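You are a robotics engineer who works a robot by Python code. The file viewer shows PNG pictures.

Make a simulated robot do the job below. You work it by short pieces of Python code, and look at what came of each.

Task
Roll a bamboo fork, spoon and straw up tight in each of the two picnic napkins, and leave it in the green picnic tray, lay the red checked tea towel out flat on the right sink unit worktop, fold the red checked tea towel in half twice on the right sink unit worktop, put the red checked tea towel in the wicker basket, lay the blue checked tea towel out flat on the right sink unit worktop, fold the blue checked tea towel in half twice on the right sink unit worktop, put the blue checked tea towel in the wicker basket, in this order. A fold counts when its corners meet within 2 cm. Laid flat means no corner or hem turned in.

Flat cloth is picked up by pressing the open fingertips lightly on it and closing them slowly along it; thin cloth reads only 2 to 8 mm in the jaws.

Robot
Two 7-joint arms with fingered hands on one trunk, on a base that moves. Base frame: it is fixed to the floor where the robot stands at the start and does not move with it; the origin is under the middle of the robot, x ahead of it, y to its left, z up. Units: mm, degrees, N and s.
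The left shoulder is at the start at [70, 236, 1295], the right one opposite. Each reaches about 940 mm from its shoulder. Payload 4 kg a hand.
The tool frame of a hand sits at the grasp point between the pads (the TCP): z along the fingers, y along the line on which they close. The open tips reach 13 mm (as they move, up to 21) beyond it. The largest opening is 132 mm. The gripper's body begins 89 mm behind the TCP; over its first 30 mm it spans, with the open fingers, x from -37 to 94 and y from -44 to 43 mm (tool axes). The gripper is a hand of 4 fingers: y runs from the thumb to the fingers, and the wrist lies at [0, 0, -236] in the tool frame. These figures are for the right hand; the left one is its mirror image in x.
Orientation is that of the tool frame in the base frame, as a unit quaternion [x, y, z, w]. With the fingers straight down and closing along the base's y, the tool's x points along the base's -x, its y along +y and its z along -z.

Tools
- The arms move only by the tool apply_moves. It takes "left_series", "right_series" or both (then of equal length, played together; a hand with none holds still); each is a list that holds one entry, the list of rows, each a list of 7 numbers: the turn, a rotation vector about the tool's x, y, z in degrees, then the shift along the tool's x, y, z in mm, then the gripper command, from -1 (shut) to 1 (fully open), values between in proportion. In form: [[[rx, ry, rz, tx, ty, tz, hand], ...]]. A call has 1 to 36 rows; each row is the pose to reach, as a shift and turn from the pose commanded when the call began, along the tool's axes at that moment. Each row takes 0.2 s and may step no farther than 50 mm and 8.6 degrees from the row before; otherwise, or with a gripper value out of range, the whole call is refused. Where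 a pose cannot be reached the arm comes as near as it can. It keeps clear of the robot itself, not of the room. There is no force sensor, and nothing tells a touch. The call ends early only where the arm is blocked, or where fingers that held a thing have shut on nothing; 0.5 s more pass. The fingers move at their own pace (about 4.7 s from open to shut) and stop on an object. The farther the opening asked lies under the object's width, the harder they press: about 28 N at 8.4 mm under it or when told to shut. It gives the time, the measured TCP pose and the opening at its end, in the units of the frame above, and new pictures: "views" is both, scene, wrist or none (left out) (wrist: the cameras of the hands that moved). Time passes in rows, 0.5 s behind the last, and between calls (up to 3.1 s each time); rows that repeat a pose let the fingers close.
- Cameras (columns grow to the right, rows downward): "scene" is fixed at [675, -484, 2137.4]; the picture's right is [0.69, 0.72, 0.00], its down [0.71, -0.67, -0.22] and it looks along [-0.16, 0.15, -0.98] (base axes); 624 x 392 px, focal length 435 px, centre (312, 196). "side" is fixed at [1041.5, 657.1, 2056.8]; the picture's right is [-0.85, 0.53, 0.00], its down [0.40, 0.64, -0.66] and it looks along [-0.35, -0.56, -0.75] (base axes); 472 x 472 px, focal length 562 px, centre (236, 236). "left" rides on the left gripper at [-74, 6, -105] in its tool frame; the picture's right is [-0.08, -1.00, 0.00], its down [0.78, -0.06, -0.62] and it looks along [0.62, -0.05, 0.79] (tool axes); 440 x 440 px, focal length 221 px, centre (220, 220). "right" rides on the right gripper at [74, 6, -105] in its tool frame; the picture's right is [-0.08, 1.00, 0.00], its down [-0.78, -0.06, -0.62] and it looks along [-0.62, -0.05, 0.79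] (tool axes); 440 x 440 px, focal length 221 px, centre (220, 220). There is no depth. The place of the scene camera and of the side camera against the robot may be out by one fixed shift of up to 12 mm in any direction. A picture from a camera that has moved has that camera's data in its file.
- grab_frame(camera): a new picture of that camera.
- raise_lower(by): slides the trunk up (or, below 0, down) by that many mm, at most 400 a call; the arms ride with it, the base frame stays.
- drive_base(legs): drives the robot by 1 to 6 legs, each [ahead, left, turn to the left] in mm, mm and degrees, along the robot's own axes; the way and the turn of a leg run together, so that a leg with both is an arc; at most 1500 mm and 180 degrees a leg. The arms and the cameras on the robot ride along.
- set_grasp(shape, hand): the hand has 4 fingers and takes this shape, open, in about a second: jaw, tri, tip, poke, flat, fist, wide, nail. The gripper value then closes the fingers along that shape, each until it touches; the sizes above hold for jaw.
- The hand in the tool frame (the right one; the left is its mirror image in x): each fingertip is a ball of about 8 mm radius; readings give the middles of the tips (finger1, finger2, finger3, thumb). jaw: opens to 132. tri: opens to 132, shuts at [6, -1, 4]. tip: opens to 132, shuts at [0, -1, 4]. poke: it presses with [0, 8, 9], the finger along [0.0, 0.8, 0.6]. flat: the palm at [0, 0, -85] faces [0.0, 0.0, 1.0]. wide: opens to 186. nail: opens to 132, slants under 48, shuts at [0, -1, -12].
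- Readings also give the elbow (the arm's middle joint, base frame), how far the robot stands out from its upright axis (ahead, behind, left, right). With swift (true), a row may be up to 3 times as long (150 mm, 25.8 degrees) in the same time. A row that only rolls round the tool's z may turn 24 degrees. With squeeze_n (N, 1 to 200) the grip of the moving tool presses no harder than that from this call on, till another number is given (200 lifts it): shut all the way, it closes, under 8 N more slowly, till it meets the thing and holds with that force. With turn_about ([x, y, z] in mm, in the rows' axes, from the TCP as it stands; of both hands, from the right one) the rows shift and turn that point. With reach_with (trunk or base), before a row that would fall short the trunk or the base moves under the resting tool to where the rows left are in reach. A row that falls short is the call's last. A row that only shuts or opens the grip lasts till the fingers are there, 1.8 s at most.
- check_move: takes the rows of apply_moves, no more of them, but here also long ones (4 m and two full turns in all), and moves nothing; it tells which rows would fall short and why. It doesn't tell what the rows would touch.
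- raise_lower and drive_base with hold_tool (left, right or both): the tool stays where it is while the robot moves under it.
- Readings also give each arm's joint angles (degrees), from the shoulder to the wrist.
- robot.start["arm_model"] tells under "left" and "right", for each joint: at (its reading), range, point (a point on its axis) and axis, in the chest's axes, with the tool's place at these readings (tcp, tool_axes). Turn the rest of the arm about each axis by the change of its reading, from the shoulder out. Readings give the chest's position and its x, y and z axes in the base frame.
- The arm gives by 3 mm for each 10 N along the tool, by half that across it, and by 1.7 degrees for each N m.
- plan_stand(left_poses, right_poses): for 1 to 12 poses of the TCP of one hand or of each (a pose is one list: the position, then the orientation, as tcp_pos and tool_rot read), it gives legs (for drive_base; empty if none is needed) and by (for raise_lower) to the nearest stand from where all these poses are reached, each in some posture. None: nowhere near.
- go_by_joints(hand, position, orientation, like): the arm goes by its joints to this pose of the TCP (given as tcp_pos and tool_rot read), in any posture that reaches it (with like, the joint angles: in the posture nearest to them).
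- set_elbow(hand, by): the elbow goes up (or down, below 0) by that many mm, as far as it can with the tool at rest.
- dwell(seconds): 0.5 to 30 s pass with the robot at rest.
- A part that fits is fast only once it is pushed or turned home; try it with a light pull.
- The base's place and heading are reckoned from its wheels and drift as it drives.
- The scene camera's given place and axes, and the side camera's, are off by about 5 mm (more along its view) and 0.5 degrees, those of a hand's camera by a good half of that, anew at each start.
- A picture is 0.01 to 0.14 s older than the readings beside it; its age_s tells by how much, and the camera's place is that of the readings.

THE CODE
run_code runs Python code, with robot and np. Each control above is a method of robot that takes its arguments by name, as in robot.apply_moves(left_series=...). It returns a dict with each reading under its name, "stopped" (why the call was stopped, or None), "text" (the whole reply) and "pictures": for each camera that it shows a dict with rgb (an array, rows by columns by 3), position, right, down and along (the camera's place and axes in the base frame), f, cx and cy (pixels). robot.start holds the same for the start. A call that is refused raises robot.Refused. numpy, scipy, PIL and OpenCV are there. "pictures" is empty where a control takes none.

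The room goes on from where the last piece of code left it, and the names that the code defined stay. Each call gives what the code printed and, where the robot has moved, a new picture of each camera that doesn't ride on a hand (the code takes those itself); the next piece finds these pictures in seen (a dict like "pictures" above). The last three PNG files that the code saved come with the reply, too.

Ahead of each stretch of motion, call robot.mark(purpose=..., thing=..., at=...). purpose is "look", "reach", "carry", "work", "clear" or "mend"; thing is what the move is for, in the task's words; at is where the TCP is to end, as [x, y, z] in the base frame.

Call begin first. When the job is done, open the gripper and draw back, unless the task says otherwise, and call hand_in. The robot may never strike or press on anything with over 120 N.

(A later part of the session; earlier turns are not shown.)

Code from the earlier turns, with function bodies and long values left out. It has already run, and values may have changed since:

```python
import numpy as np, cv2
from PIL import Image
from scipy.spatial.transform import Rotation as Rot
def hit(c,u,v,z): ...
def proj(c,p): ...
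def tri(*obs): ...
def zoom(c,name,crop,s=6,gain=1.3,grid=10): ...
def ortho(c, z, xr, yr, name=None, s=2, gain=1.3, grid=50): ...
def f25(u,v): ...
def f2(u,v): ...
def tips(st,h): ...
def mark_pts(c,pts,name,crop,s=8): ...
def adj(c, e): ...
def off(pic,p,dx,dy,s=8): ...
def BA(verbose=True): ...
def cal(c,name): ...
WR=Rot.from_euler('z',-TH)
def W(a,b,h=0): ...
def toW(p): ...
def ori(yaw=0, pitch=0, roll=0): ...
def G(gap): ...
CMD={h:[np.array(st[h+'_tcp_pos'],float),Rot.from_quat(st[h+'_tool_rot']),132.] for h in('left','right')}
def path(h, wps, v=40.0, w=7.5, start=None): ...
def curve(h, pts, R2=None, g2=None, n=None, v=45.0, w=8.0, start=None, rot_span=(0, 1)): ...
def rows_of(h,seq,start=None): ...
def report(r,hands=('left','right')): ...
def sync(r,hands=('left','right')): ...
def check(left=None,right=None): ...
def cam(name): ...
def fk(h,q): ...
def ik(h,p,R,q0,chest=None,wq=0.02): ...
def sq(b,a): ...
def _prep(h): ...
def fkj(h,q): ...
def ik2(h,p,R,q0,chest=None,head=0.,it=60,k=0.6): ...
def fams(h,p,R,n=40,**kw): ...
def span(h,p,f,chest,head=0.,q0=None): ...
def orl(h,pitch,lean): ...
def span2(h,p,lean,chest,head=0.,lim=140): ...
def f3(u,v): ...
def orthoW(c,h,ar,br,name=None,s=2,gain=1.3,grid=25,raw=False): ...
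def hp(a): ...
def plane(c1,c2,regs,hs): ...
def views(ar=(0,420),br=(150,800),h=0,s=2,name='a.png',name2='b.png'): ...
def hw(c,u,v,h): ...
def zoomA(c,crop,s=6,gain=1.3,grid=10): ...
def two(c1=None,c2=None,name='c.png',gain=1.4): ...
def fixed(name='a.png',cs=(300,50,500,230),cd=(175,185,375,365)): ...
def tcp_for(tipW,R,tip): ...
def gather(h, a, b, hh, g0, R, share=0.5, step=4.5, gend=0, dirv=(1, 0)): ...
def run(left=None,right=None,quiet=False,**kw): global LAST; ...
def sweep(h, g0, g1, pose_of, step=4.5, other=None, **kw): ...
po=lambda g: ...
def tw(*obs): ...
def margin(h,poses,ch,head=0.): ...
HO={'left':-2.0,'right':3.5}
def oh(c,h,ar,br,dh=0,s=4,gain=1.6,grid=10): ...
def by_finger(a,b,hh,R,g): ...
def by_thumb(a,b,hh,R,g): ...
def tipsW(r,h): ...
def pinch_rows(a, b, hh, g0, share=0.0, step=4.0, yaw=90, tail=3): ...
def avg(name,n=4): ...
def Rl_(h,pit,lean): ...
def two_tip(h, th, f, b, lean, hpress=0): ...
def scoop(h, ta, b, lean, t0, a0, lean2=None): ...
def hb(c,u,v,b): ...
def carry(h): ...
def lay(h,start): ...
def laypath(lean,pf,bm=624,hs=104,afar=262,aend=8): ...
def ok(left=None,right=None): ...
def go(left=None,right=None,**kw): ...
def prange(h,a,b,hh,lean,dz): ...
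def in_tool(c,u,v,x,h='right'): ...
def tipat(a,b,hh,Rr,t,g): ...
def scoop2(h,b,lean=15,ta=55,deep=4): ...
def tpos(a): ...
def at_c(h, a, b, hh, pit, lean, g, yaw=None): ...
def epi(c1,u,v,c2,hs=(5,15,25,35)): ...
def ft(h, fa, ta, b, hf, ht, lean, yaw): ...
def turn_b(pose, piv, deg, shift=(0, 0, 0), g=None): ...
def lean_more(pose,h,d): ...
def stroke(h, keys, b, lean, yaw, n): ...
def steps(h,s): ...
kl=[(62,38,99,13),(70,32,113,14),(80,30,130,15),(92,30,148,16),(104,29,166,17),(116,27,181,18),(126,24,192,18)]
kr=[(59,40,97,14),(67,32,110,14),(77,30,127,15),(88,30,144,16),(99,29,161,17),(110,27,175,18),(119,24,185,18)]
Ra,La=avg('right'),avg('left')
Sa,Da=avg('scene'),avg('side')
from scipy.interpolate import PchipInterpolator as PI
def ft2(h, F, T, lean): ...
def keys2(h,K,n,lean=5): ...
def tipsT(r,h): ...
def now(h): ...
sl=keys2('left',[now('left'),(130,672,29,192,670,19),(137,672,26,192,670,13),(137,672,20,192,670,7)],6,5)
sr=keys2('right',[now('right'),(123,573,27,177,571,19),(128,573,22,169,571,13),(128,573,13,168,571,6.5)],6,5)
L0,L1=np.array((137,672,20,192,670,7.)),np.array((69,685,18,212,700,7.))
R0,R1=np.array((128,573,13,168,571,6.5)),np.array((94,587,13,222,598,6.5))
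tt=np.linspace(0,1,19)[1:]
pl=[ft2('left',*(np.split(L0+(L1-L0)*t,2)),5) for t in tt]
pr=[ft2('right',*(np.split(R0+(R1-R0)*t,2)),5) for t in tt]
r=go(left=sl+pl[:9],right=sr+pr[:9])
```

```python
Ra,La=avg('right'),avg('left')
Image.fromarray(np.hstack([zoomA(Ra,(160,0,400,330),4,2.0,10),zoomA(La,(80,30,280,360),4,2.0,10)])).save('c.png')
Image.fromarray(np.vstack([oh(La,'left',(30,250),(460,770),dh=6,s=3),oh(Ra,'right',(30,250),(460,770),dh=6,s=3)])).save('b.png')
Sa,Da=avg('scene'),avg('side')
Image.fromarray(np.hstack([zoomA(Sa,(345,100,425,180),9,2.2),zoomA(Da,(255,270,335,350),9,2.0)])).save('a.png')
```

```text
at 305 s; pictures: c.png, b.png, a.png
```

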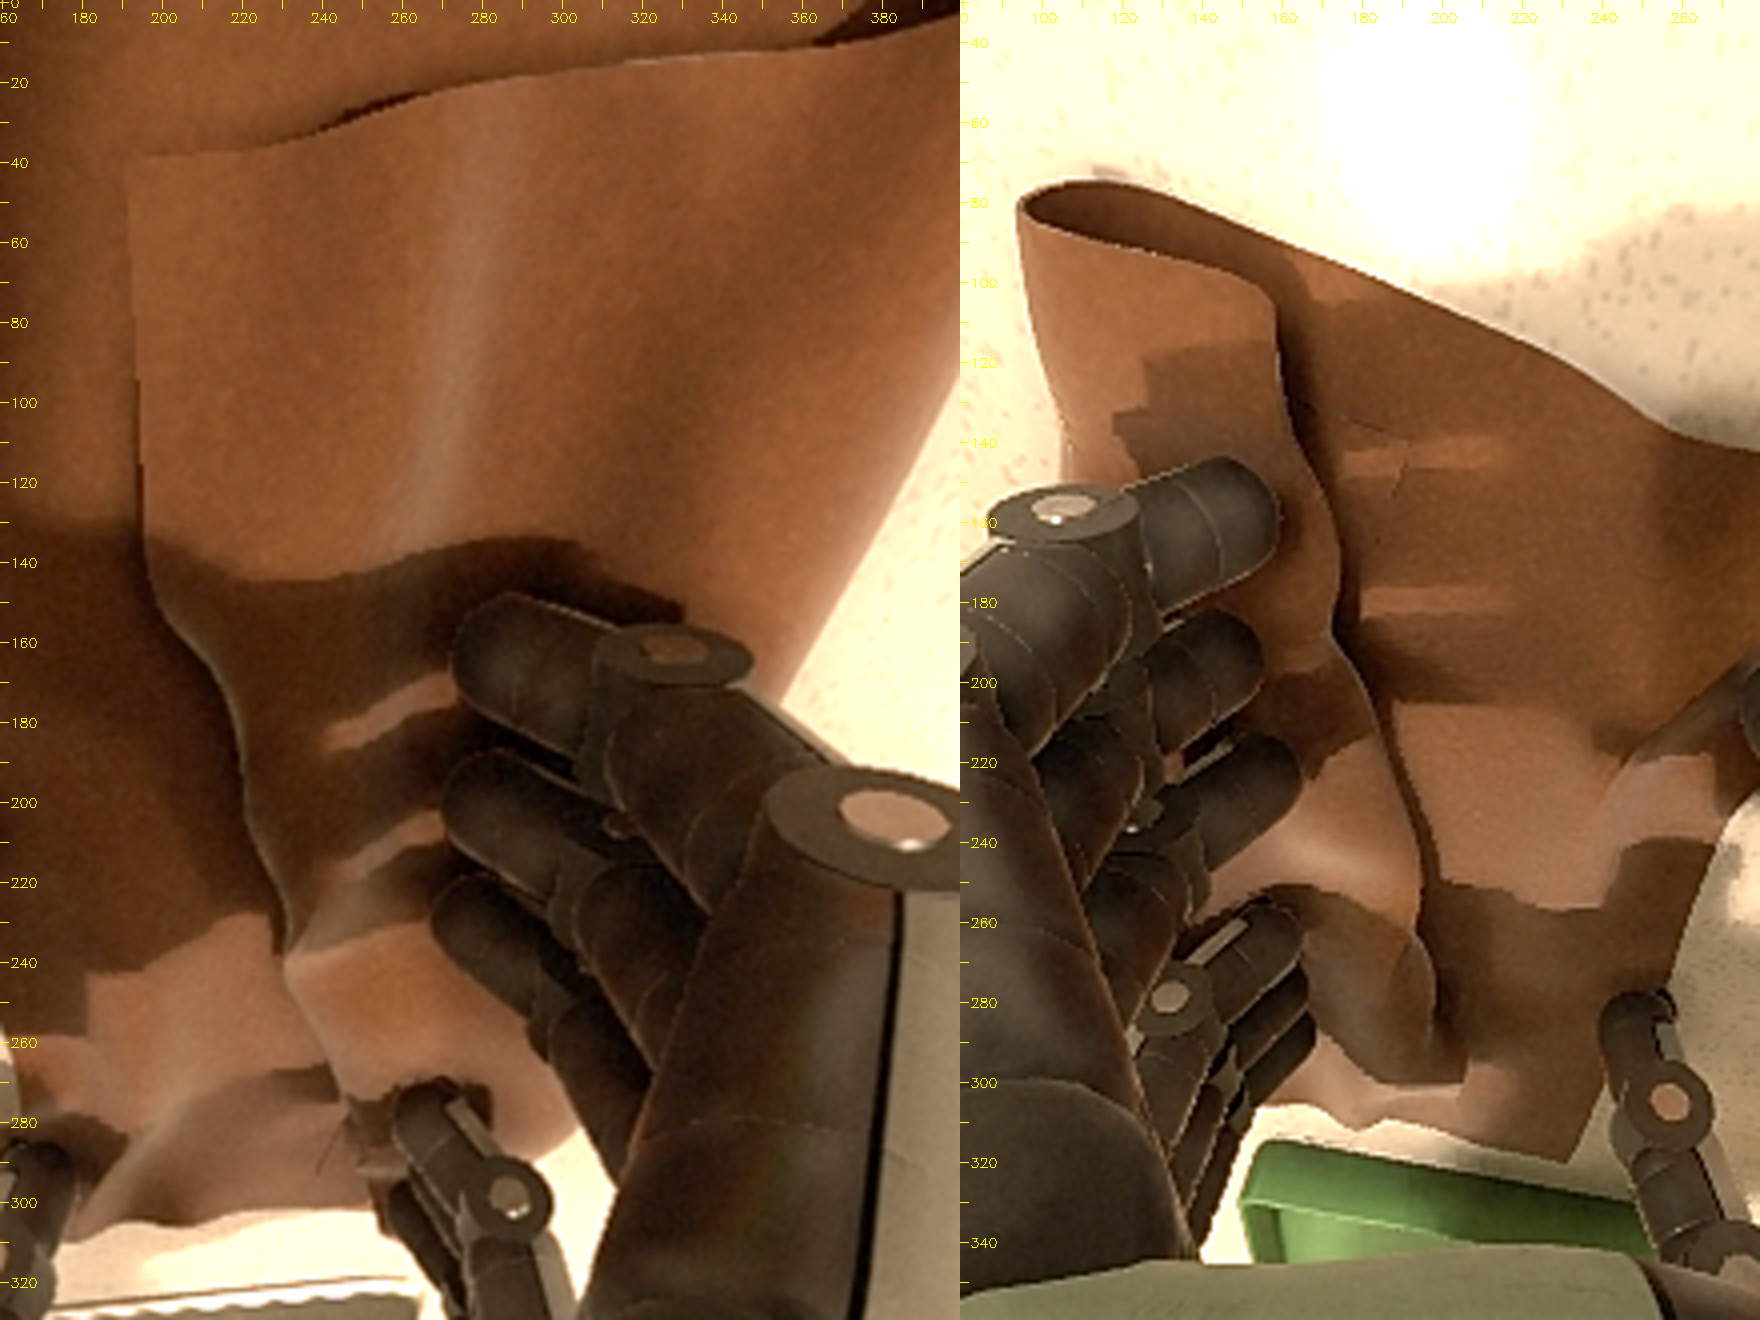

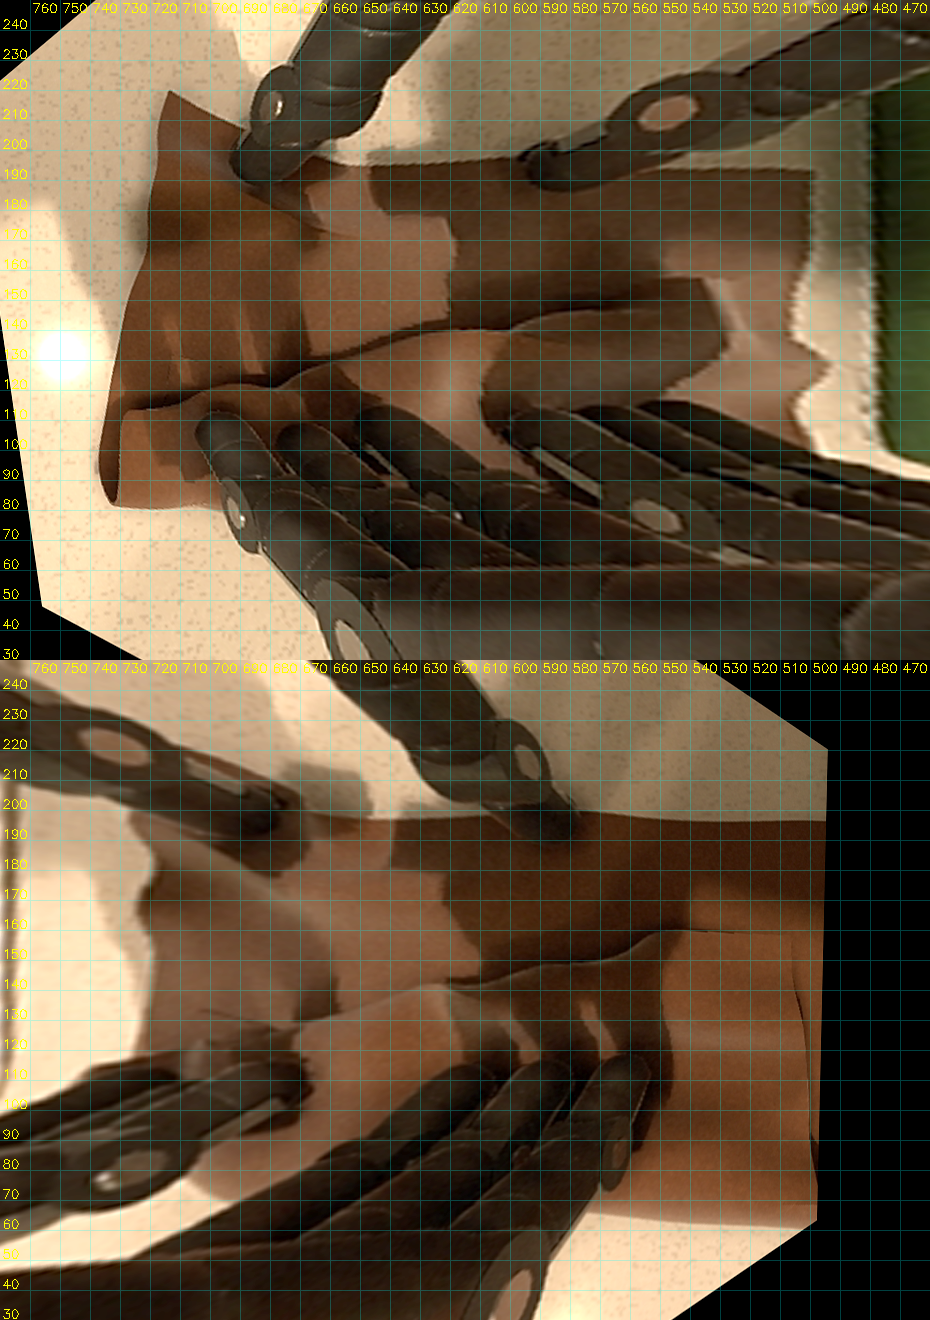

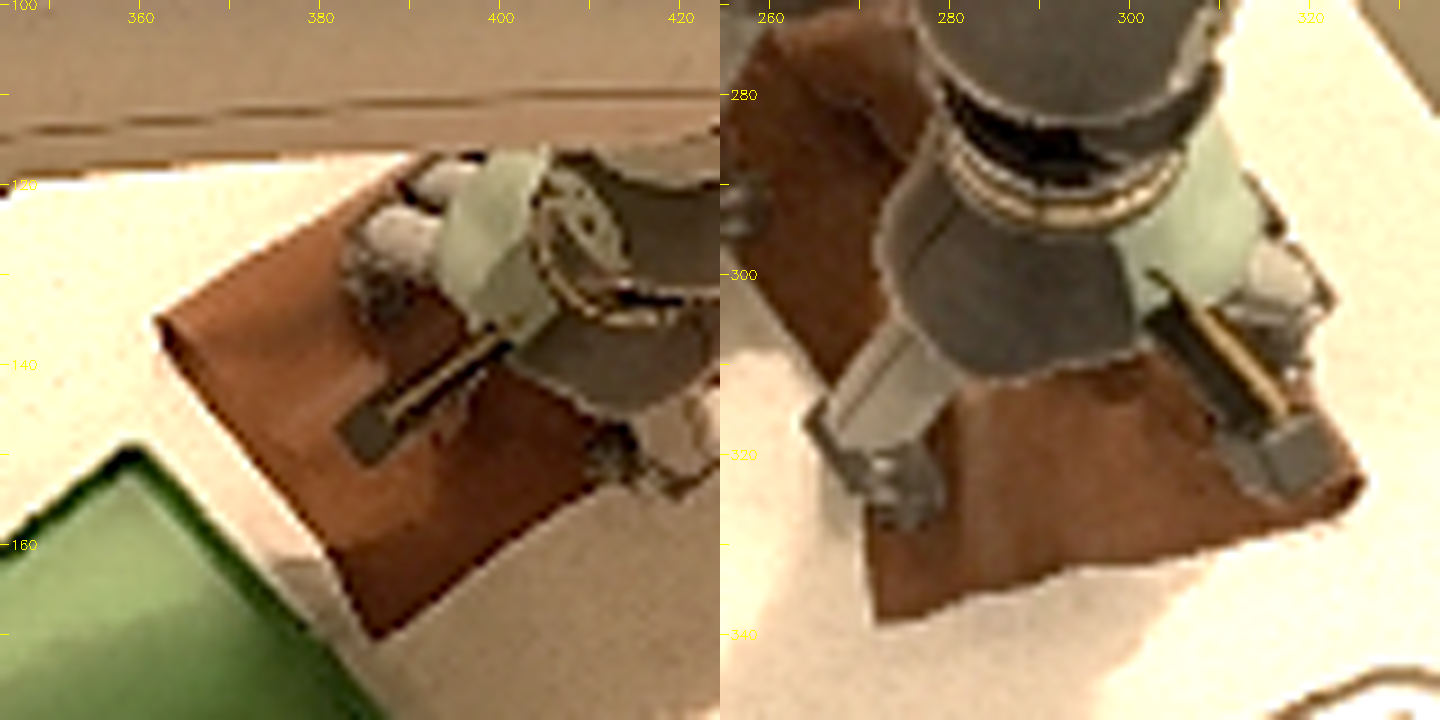

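```python
print(np.round(now('left'),1),np.round(now('right'),1))
sl=keys2('left',[now('left'),(104,680,29,199,685,15),(109,682,30,192,685,15),(114,683,28,188,685,14),(114,683,20,188,685,6.5)],12,(5,6))
sr=keys2('right',[now('right'),(112,581,32,193,585,16),(134,583,38,190,586,18),(157,585,27,189,586,15),(158,585,12,189,586,5.5)],12,(5,3))
L0,L1=np.array((114,683,20,188,685,6.5)),np.array((72,686,19,216,686,6.5))
R0,R1=np.array((158,585,12,189,586,5.5)),np.array((108,588,12,239,589,5.5))
tt=np.linspace(0,1,21)[1:]
pl=[ft2('left',*(np.split(L0+(L1-L0)*t,2)),6) for t in tt]; pr=[ft2('right',*(np.split(R0+(R1-R0)*t,2)),3) for t in tt]
print(steps('left',sl+pl)); print(steps('right',sr+pr))
print(ok(sl+pl,sr+pr))
r=go(left=sl+pl[:8],right=sr+pr[:8])
if r:
    print(tipsT(r,'left'),tipsT(r,'right'))
    R,L=two(); S,D=fixed(cs=(330,60,480,210), cd=(220,220,370,370))
```

```text
[103.  678.5  19.  202.  685.    7. ] [111.  580.   13.  195.  584.5   6.5]
[(4, 0.5, 81), (3, 0.6, 80), (2, 0.6, 78), (1, 0.7, 75), (1, 0.8, 71), (0, 0.7, 66), (0, 0.5, 63), (1, 0.3, 59), (1, 0.2, 57), (2, 0.3, 57), (3, 0.1, 57), (3, 0.1, 57), (0, 0.5, 61), (0, 0.5, 64), (0, 0.5, 68), (0, 0.4, 71), (0, 0.4, 74), (0, 0.4, 78), (0, 0.3, 81), (0, 0.3, 85), (0, 0.3, 88), (0, 0.3, 92), (0, 0.3, 95), (0, 0.2, 99), (0, 0.2, 102), (0, 0.2, 106), (0, 0.2, 109), (0, 0.2, 113), (0, 0.2, 116), (0, 0.2, 120), (0, 0.2, 123), (0, 0.2, 127)]
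[(6, 2.7, 66), (5, 2.3, 66), (3, 1.8, 65), (3, 2.2, 60), (4, 3.2, 51), (4, 3.3, 42), (5, 2.3, 32), (5, 1.2, 22), (4, 1.8, 16), (3, 3.4, 15), (4, 2.7, 14), (5, 2.5, 14), (0, 1.8, 19), (0, 1.4, 24), (0, 1.1, 28), (0, 0.9, 33), (0, 0.7, 38), (0, 0.6, 43), (0, 0.5, 48), (0, 0.5, 53), (0, 0.4, 58), (0, 0.3, 63), (0, 0.3, 68), (0, 0.3, 73), (0, 0.2, 78), (0, 0.2, 83), (0, 0.2, 88), (0, 0.2, 93), (0, 0.2, 98), (0, 0.2, 103), (0, 0.1, 108), (0, 0.1, 113)]
True
left W [148.  685.4  17.7] err [0.2 0.1 2.1] rot err [0.5 0.3 0.2] gap 85.1 jaw
   tips [[-23.7, 49.3, 6.0], [-0.4, 49.8, 4.9], [23.0, 52.9, 5.0], [0.0, -60.1, 3.1]] tip h [15.5 19.2 22.1  6.9]
   q [102.5, 20.1, -121.4, 86.1, -61.7, 22.9, -28.3] elbow [400.9, 329.9, 1352.2]
right W [171.9 588.1  19.1] err [-1.   1.6  2.3] rot err [ 0.2 -0.3 -0.1] gap 58.3 jaw
   tips [[24.1, 34.1, 5.2], [1.0, 33.8, 5.1], [-22.7, 33.4, 4.3], [0.1, -42.3, 3.5]] tip h [16.  17.4 19.5 11.3]
   q [101.8, 2.2, -121.6, 74.3, -60.3, 25.8, -10.6] elbow [414.1, -221.9, 1350.0]
t 309.0 chest [4.1, 0.6, 1295.1] stopped None
[[ 97.8 707.8  17.5]
 [ 98.  684.8  21.2]
 [ 95.4 661.5  24.1]
 [207.2 685.6   8.9]] [[137.7 563.8  12.5]
 [137.8 586.9  13.9]
 [138.1 610.5  16. ]
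 [213.7 588.8   7.8]]
at 310 s; pictures: scene, side, c.png, a.png
```

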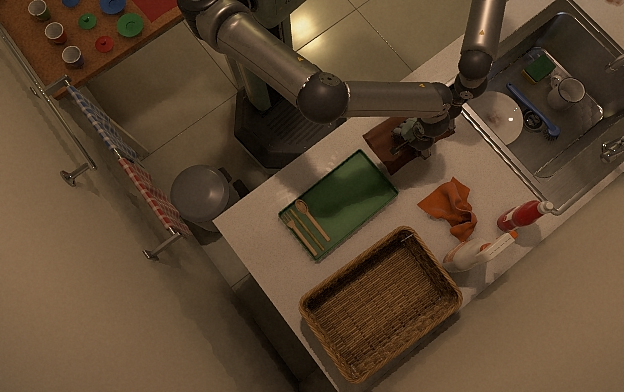

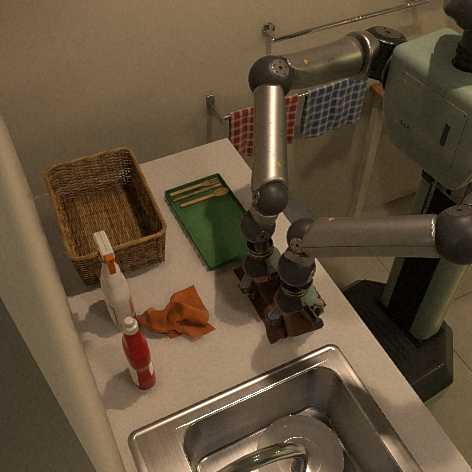

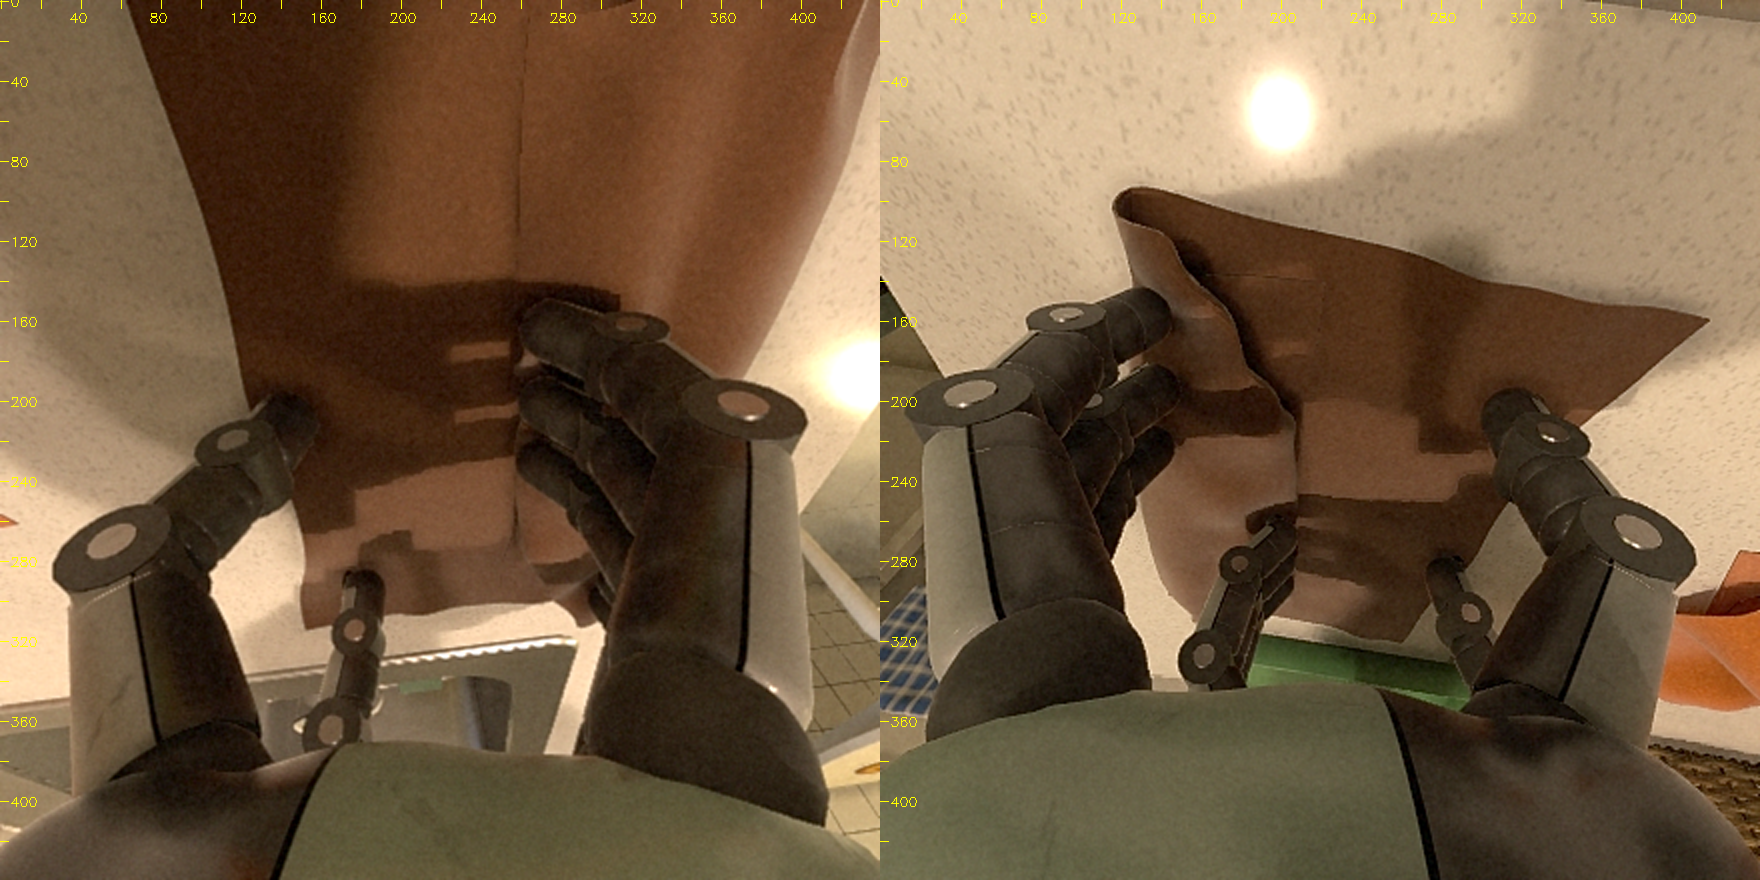

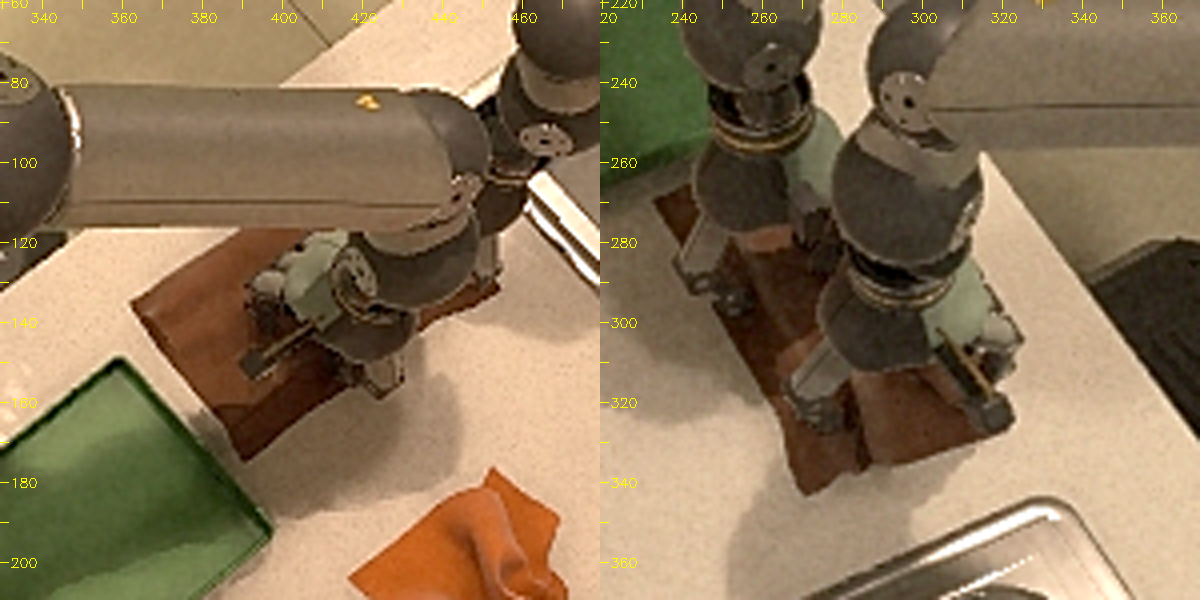

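```python
def look3(ar=(30,260),br=(460,770),dh=6,cs=(345,100,425,180),cd=(245,270,335,360),cr=(200,0,440,330),cl=(80,30,280,360)):
    global Ra,La,Sa,Da
    Ra,La=avg('right'),avg('left')
    Image.fromarray(np.hstack([zoomA(Ra,cr,3,2.0,10),zoomA(La,cl,3,2.0,10)])).save('c.png')
    Image.fromarray(np.vstack([oh(La,'left',ar,br,dh=dh,s=3),oh(Ra,'right',ar,br,dh=dh,s=3)])).save('b.png')
    Sa,Da=avg('scene'),avg('side')
    a1,a2=zoomA(Sa,cs,8,2.2),zoomA(Da,cd,8,2.0); H_=max(a1.shape[0],a2.shape[0])
    Image.fromarray(np.hstack([np.pad(x,((0,H_-x.shape[0]),(0,0),(0,0))) for x in(a1,a2)])).save('a.png')
look3()
```

```text
at 310 s; pictures: c.png, b.png, a.png
```

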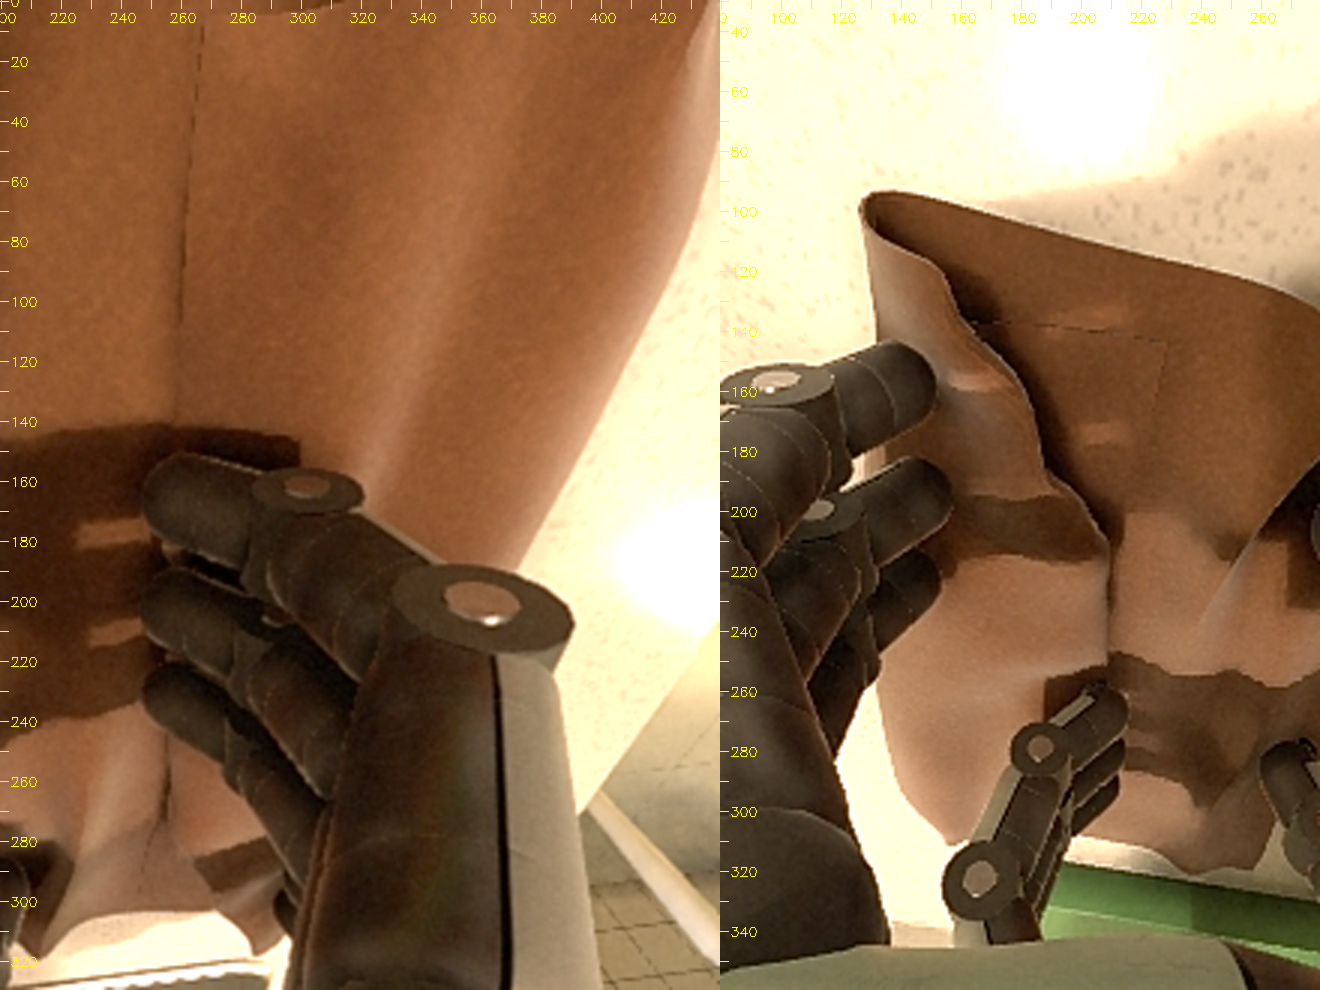

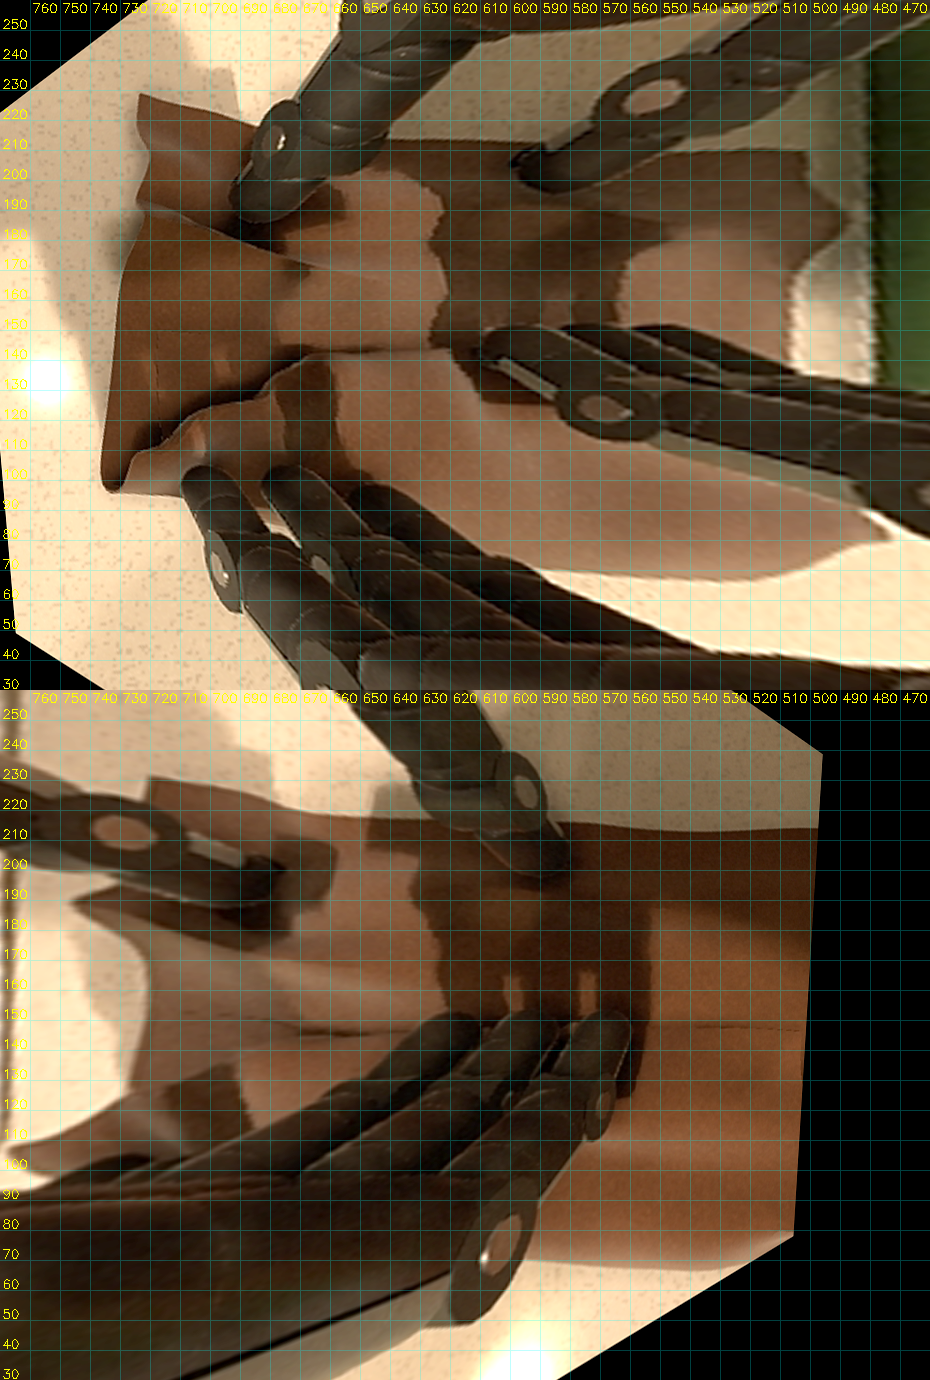

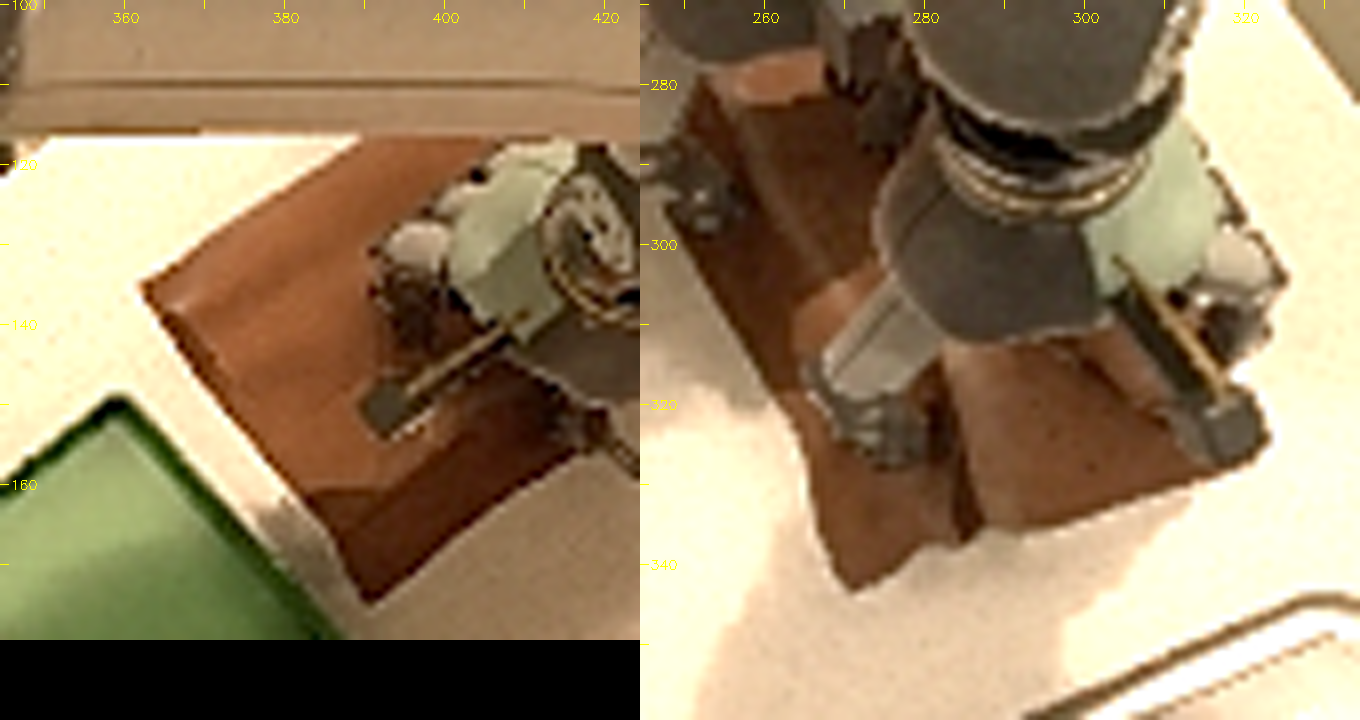

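```python
nl,nr=now('left'),now('right'); print(np.round(nl,1),np.round(nr,1))
sl=keys2('left',[nl,(99,684,36,199,685,7),(124,684,43,199,685,7),(145,684,30,199,685,7),(147,684,12,199,685,6.5)],12,(6,4.5))
R0=np.array(nr); R1=np.array((106,588,12,239,589,5.5))
sr=[ft2('right',*(np.split(R0+(R1-R0)*t,2)),3) for t in np.linspace(0,1,23)[1:]]
L0,L1=np.array((147,684,12,199,685,6.5)),np.array((113,685,12,207,685,6.5))
sl+=[ft2('left',*(np.split(L0+(L1-L0)*t,2)),4.5) for t in np.linspace(0,1,11)[1:]]
print(steps('left',sl))
r=go(left=sl,right=sr)
if r:
    print(tipsT(r,'left'),tipsT(r,'right'))
    look3(cr=(160,0,440,330),cl=(60,30,300,360))
```

```text
[ 97.2 684.1  19.6 199.2 685.5   6.5] [138.  586.2  12.  209.  587.2   5.5]
[(3, 3.5, 86), (3, 3.0, 86), (2, 2.3, 86), (3, 2.7, 82), (5, 3.6, 74), (5, 3.3, 65), (5, 1.4, 57), (5, 0.7, 47), (3, 3.0, 41), (3, 4.5, 38), (3, 5.6, 36), (3, 6.7, 34), (1, 0.6, 38), (1, 0.5, 43), (1, 0.4, 47), (1, 0.4, 51), (1, 0.3, 55), (1, 0.3, 59), (1, 0.3, 64), (1, 0.2, 68), (1, 0.2, 72), (1, 0.2, 76)]
left hand would fall short: row 8 (row 8: joint 3 at its end (1 is at the shoulder); short by 4.0 mm and 0.0 degrees; another posture of the arm reaches the last pose; with reach_with the robot looks for a place from which the rows are in reach)
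NOT RUN
at 310 s; pictures: scene, side
```

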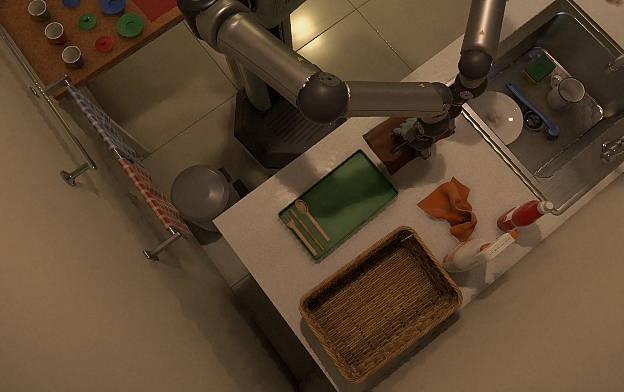

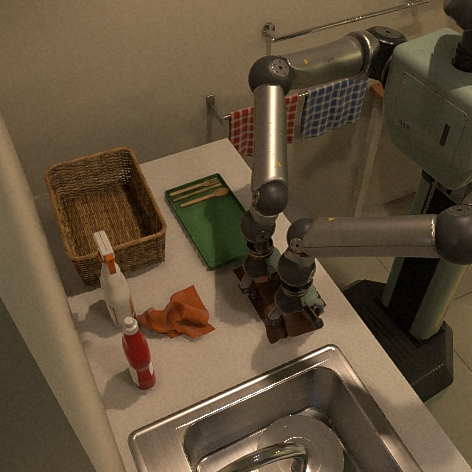

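```python
sl=keys2('left',[nl,(99,684,36,202,685,16),(124,684,43,204,685,22),(145,684,30,204,685,17),(147,684,12,204,685,6.5)],12,(6,4.5))
L0,L1=np.array((147,684,12,204,685,6.5)),np.array((113,685,12,212,685,6.5))
sl+=[ft2('left',*(np.split(L0+(L1-L0)*t,2)),4.5) for t in np.linspace(0,1,11)[1:]]
r=go(left=sl,right=sr)
if r:
    print(tipsT(r,'left'),tipsT(r,'right'))
    look3(cr=(160,0,440,330),cl=(60,30,300,360))
```

```text
left W [162.4 684.3  13.1] err [ 0.6 -1.   1.3] rot err [ 0.3  0.1 -0.2] gap 80.7 jaw
   tips [[-22.8, 48.6, 4.6], [0.8, 47.5, 5.1], [22.8, 48.3, 6.0], [0.9, -56.2, 2.6]] tip h [ 9.7 11.  11.9  7.1]
   q [103.2, 19.0, -122.6, 86.8, -59.8, 19.0, -27.0] elbow [402.1, 323.0, 1354.8]
right W [171.8 589.4  17.2] err [0.1 1.1 0.4] rot err [ 0.2 -0.1 -0.2] gap 117.9 jaw
   tips [[22.6, 65.7, 6.0], [0.4, 66.3, 6.3], [-22.5, 71.0, 4.0], [-0.3, -69.1, 3.0]] tip h [13.5 14.4 18.2 10.5]
   q [102.2, 2.9, -120.9, 77.6, -59.9, 21.4, -8.2] elbow [414.0, -227.1, 1352.1]
t 314.8 chest [5.0, 0.6, 1294.4] stopped None
[[113.4 706.5  11.7]
 [114.6 683.   13. ]
 [114.  661.   13.9]
 [218.3 683.4   9.1]] [[106.1 566.4  10. ]
 [105.3 588.6  10.9]
 [100.5 611.3  14.7]
 [240.6 590.6   7. ]]
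at 316 s; pictures: scene, side, c.png, b.png, a.png
```

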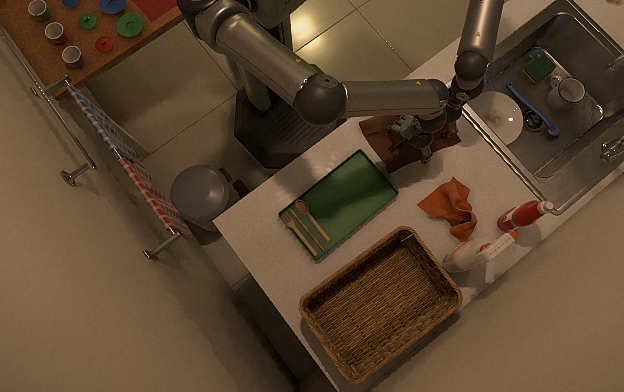

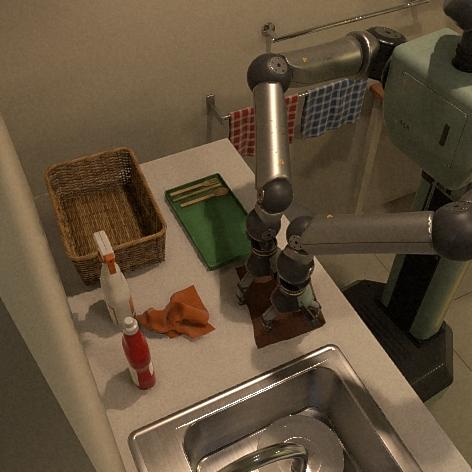

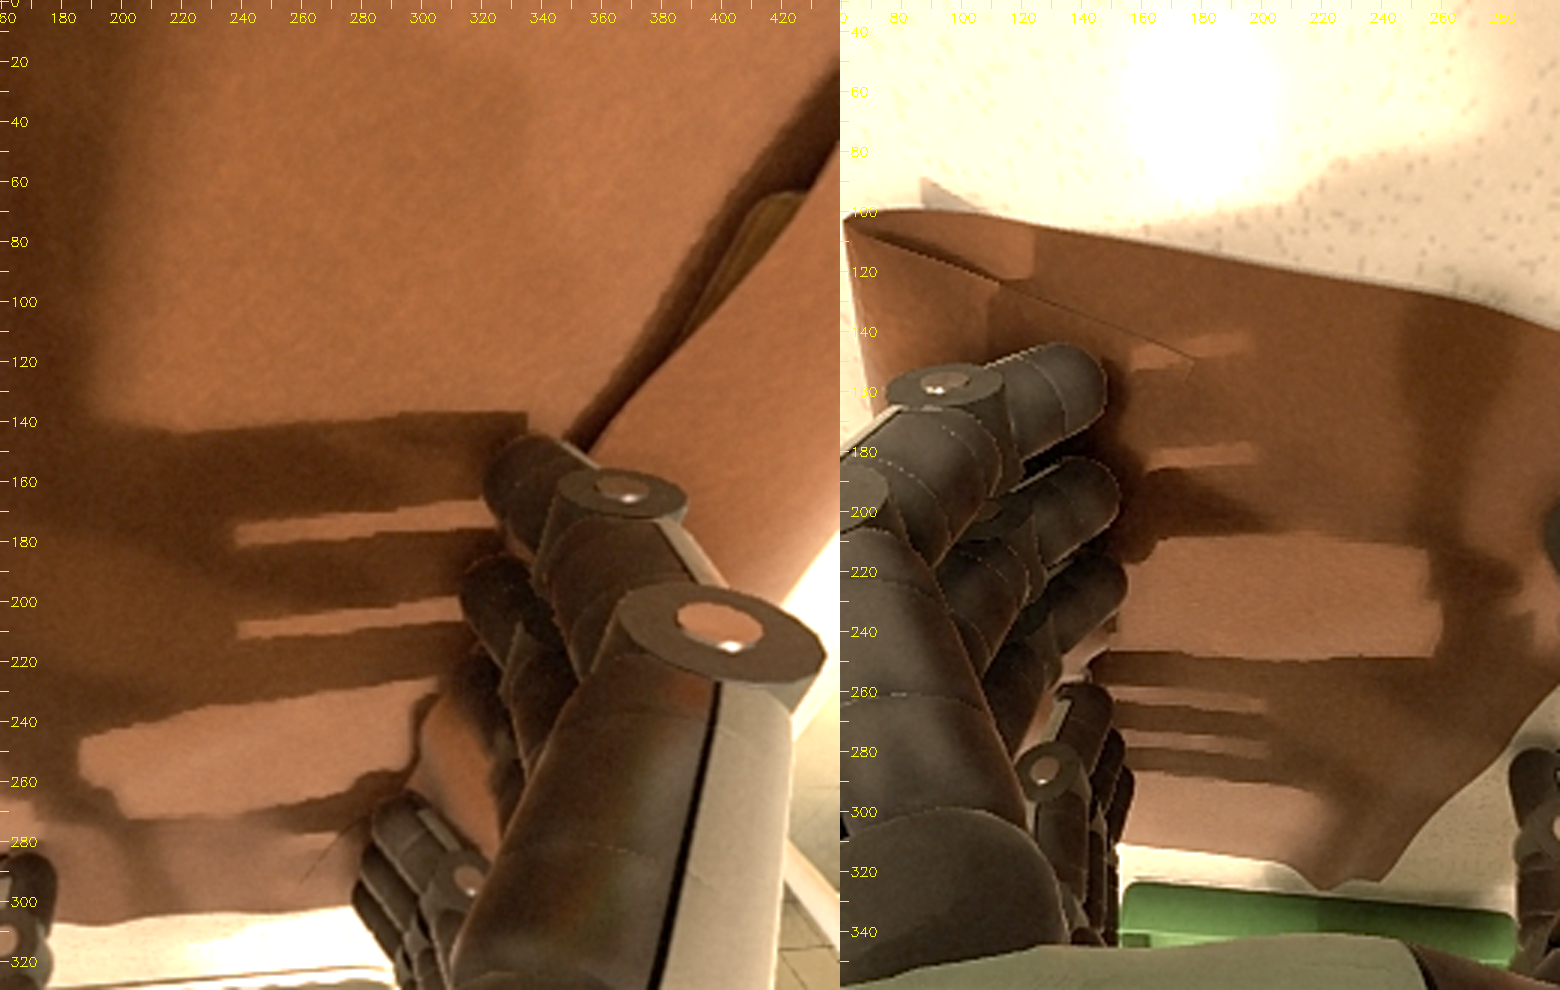

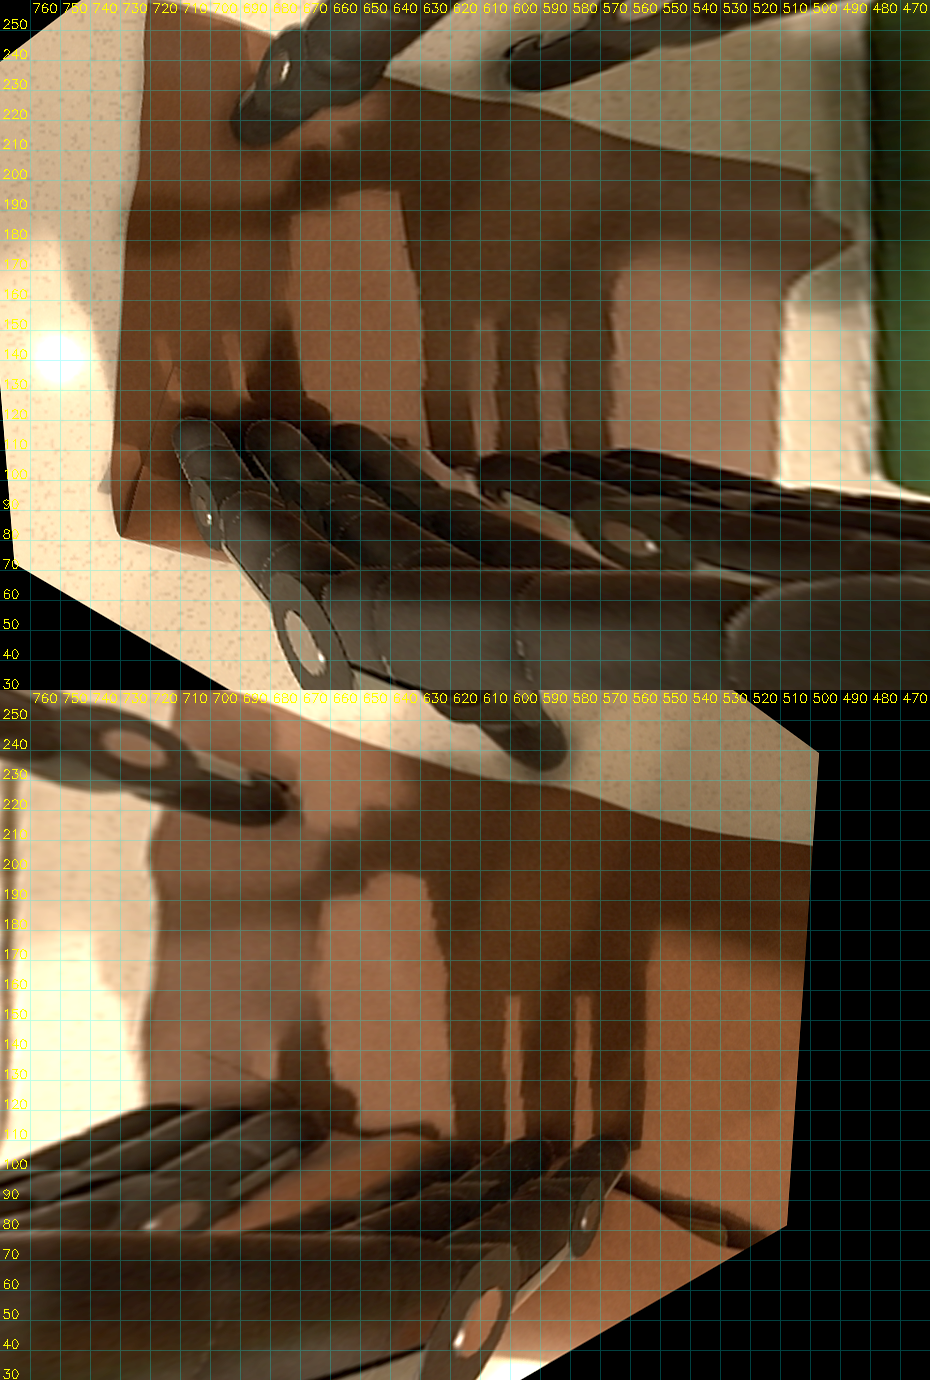

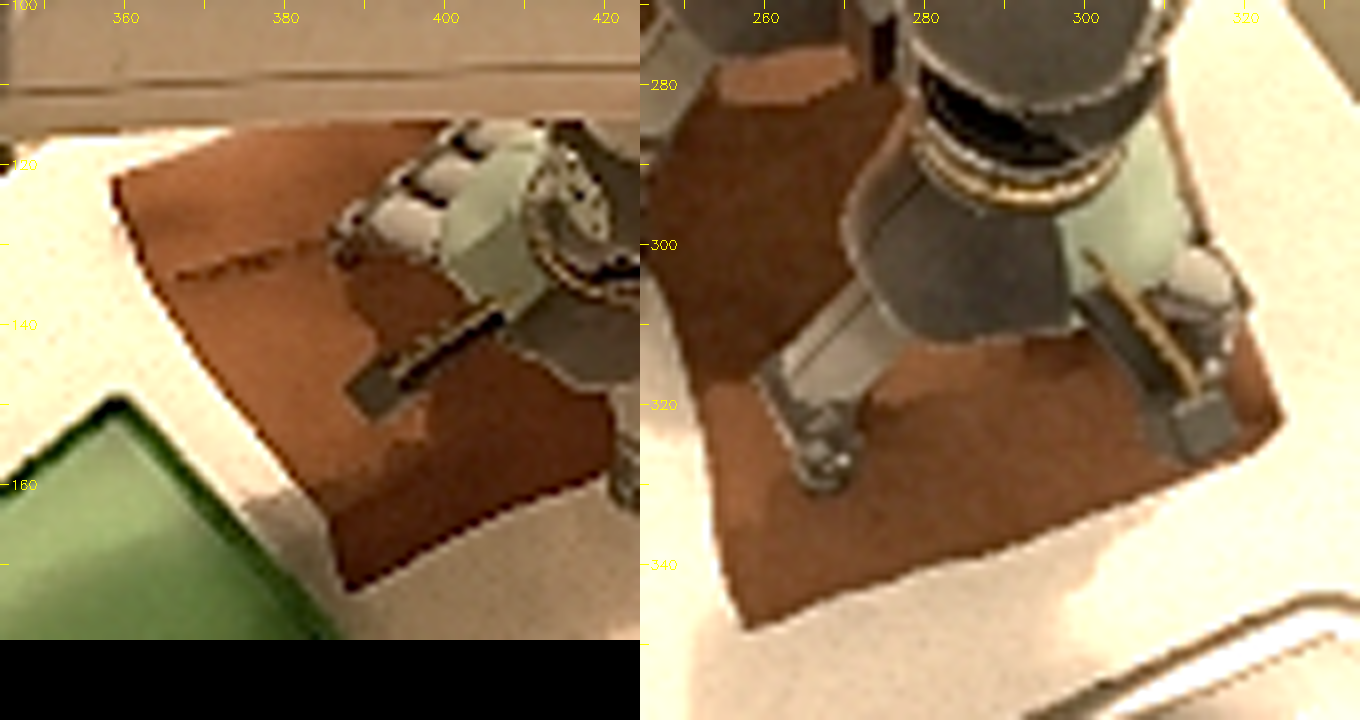

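```python
Sc,Dc,Lc,Rc=cal(Sa,'scene'),cal(Da,'side'),cal(La,'left'),cal(Ra,'right')
for u,v in[(358,122),(365,118.5),(373,115.7),(366,134),(375,132),(385,129.5),(363,135),(387.5,173)]: print('S',(u,v),hw(Sc,u,v,8))
for u,v in[(324.5,322),(316,298),(310,285),(257.5,348)]: print('D',(u,v),hw(Dc,u,v,8))
for u,v in[(61,103),(70,157),(177,149),(163,178)]: print('L',(u,v),hw(Lc,u,v,HO['left']+8))
for u,v in[(417,65),(428,66),(393,112),(440,46),(355,150),(440,176),(420,197),(300,240),(303,233)]: print('R',(u,v),hw(Rc,u,v,HO['right']+8))
print(np.round(now('left'),1),np.round(now('right'),1))
```

```text
S (358, 122) [ 28.3 515.9   8. ]
S (365, 118.5) [ 32.6 539.4   8. ]
S (373, 115.7) [ 40.5 563.9   8. ]
S (366, 134) [ 72.3 510.6   8. ]
S (375, 132) [ 83.9 535.6   8. ]
S (385, 129.5) [ 96.2 564.    8. ]
S (363, 135) [ 69.2 501.7   8. ]
S (387.5, 173) [203.3 483.6   8. ]
D (324.5, 322) [ 88.7 730.1   8. ]
D (316, 298) [ 71.  662.1   8. ]
D (310, 285) [ 64.1 621.8   8. ]
D (257.5, 348) [263.5 722.8   8. ]
L (61, 103) [ 83.  730.7   6. ]
L (70, 157) [ 76.5 701.8   6. ]
L (177, 149) [138.1 713.4   6. ]
L (163, 178) [128.8 694.2   6. ]
R (417, 65) [ 81.3 527.8  11.5]
R (428, 66) [ 76.3 528.5  11.5]
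R (393, 112) [ 83.3 546.2  11.5]
R (440, 46) [ 75.  521.9  11.5]
R (355, 150) [ 95.7 564.   11.5]
R (440, 176) [ 37.9 585.7  11.5]
R (420, 197) [ 42.1 600.5  11.5]
R (300, 240) [113.9 631.   11.5]
R (303, 233) [112.9 624.   11.5]
[113.  685.   12.  212.  685.    6.5] [106.  588.   12.  239.  589.    5.5]
at 316 s; pictures: none, as the robot has not moved
```

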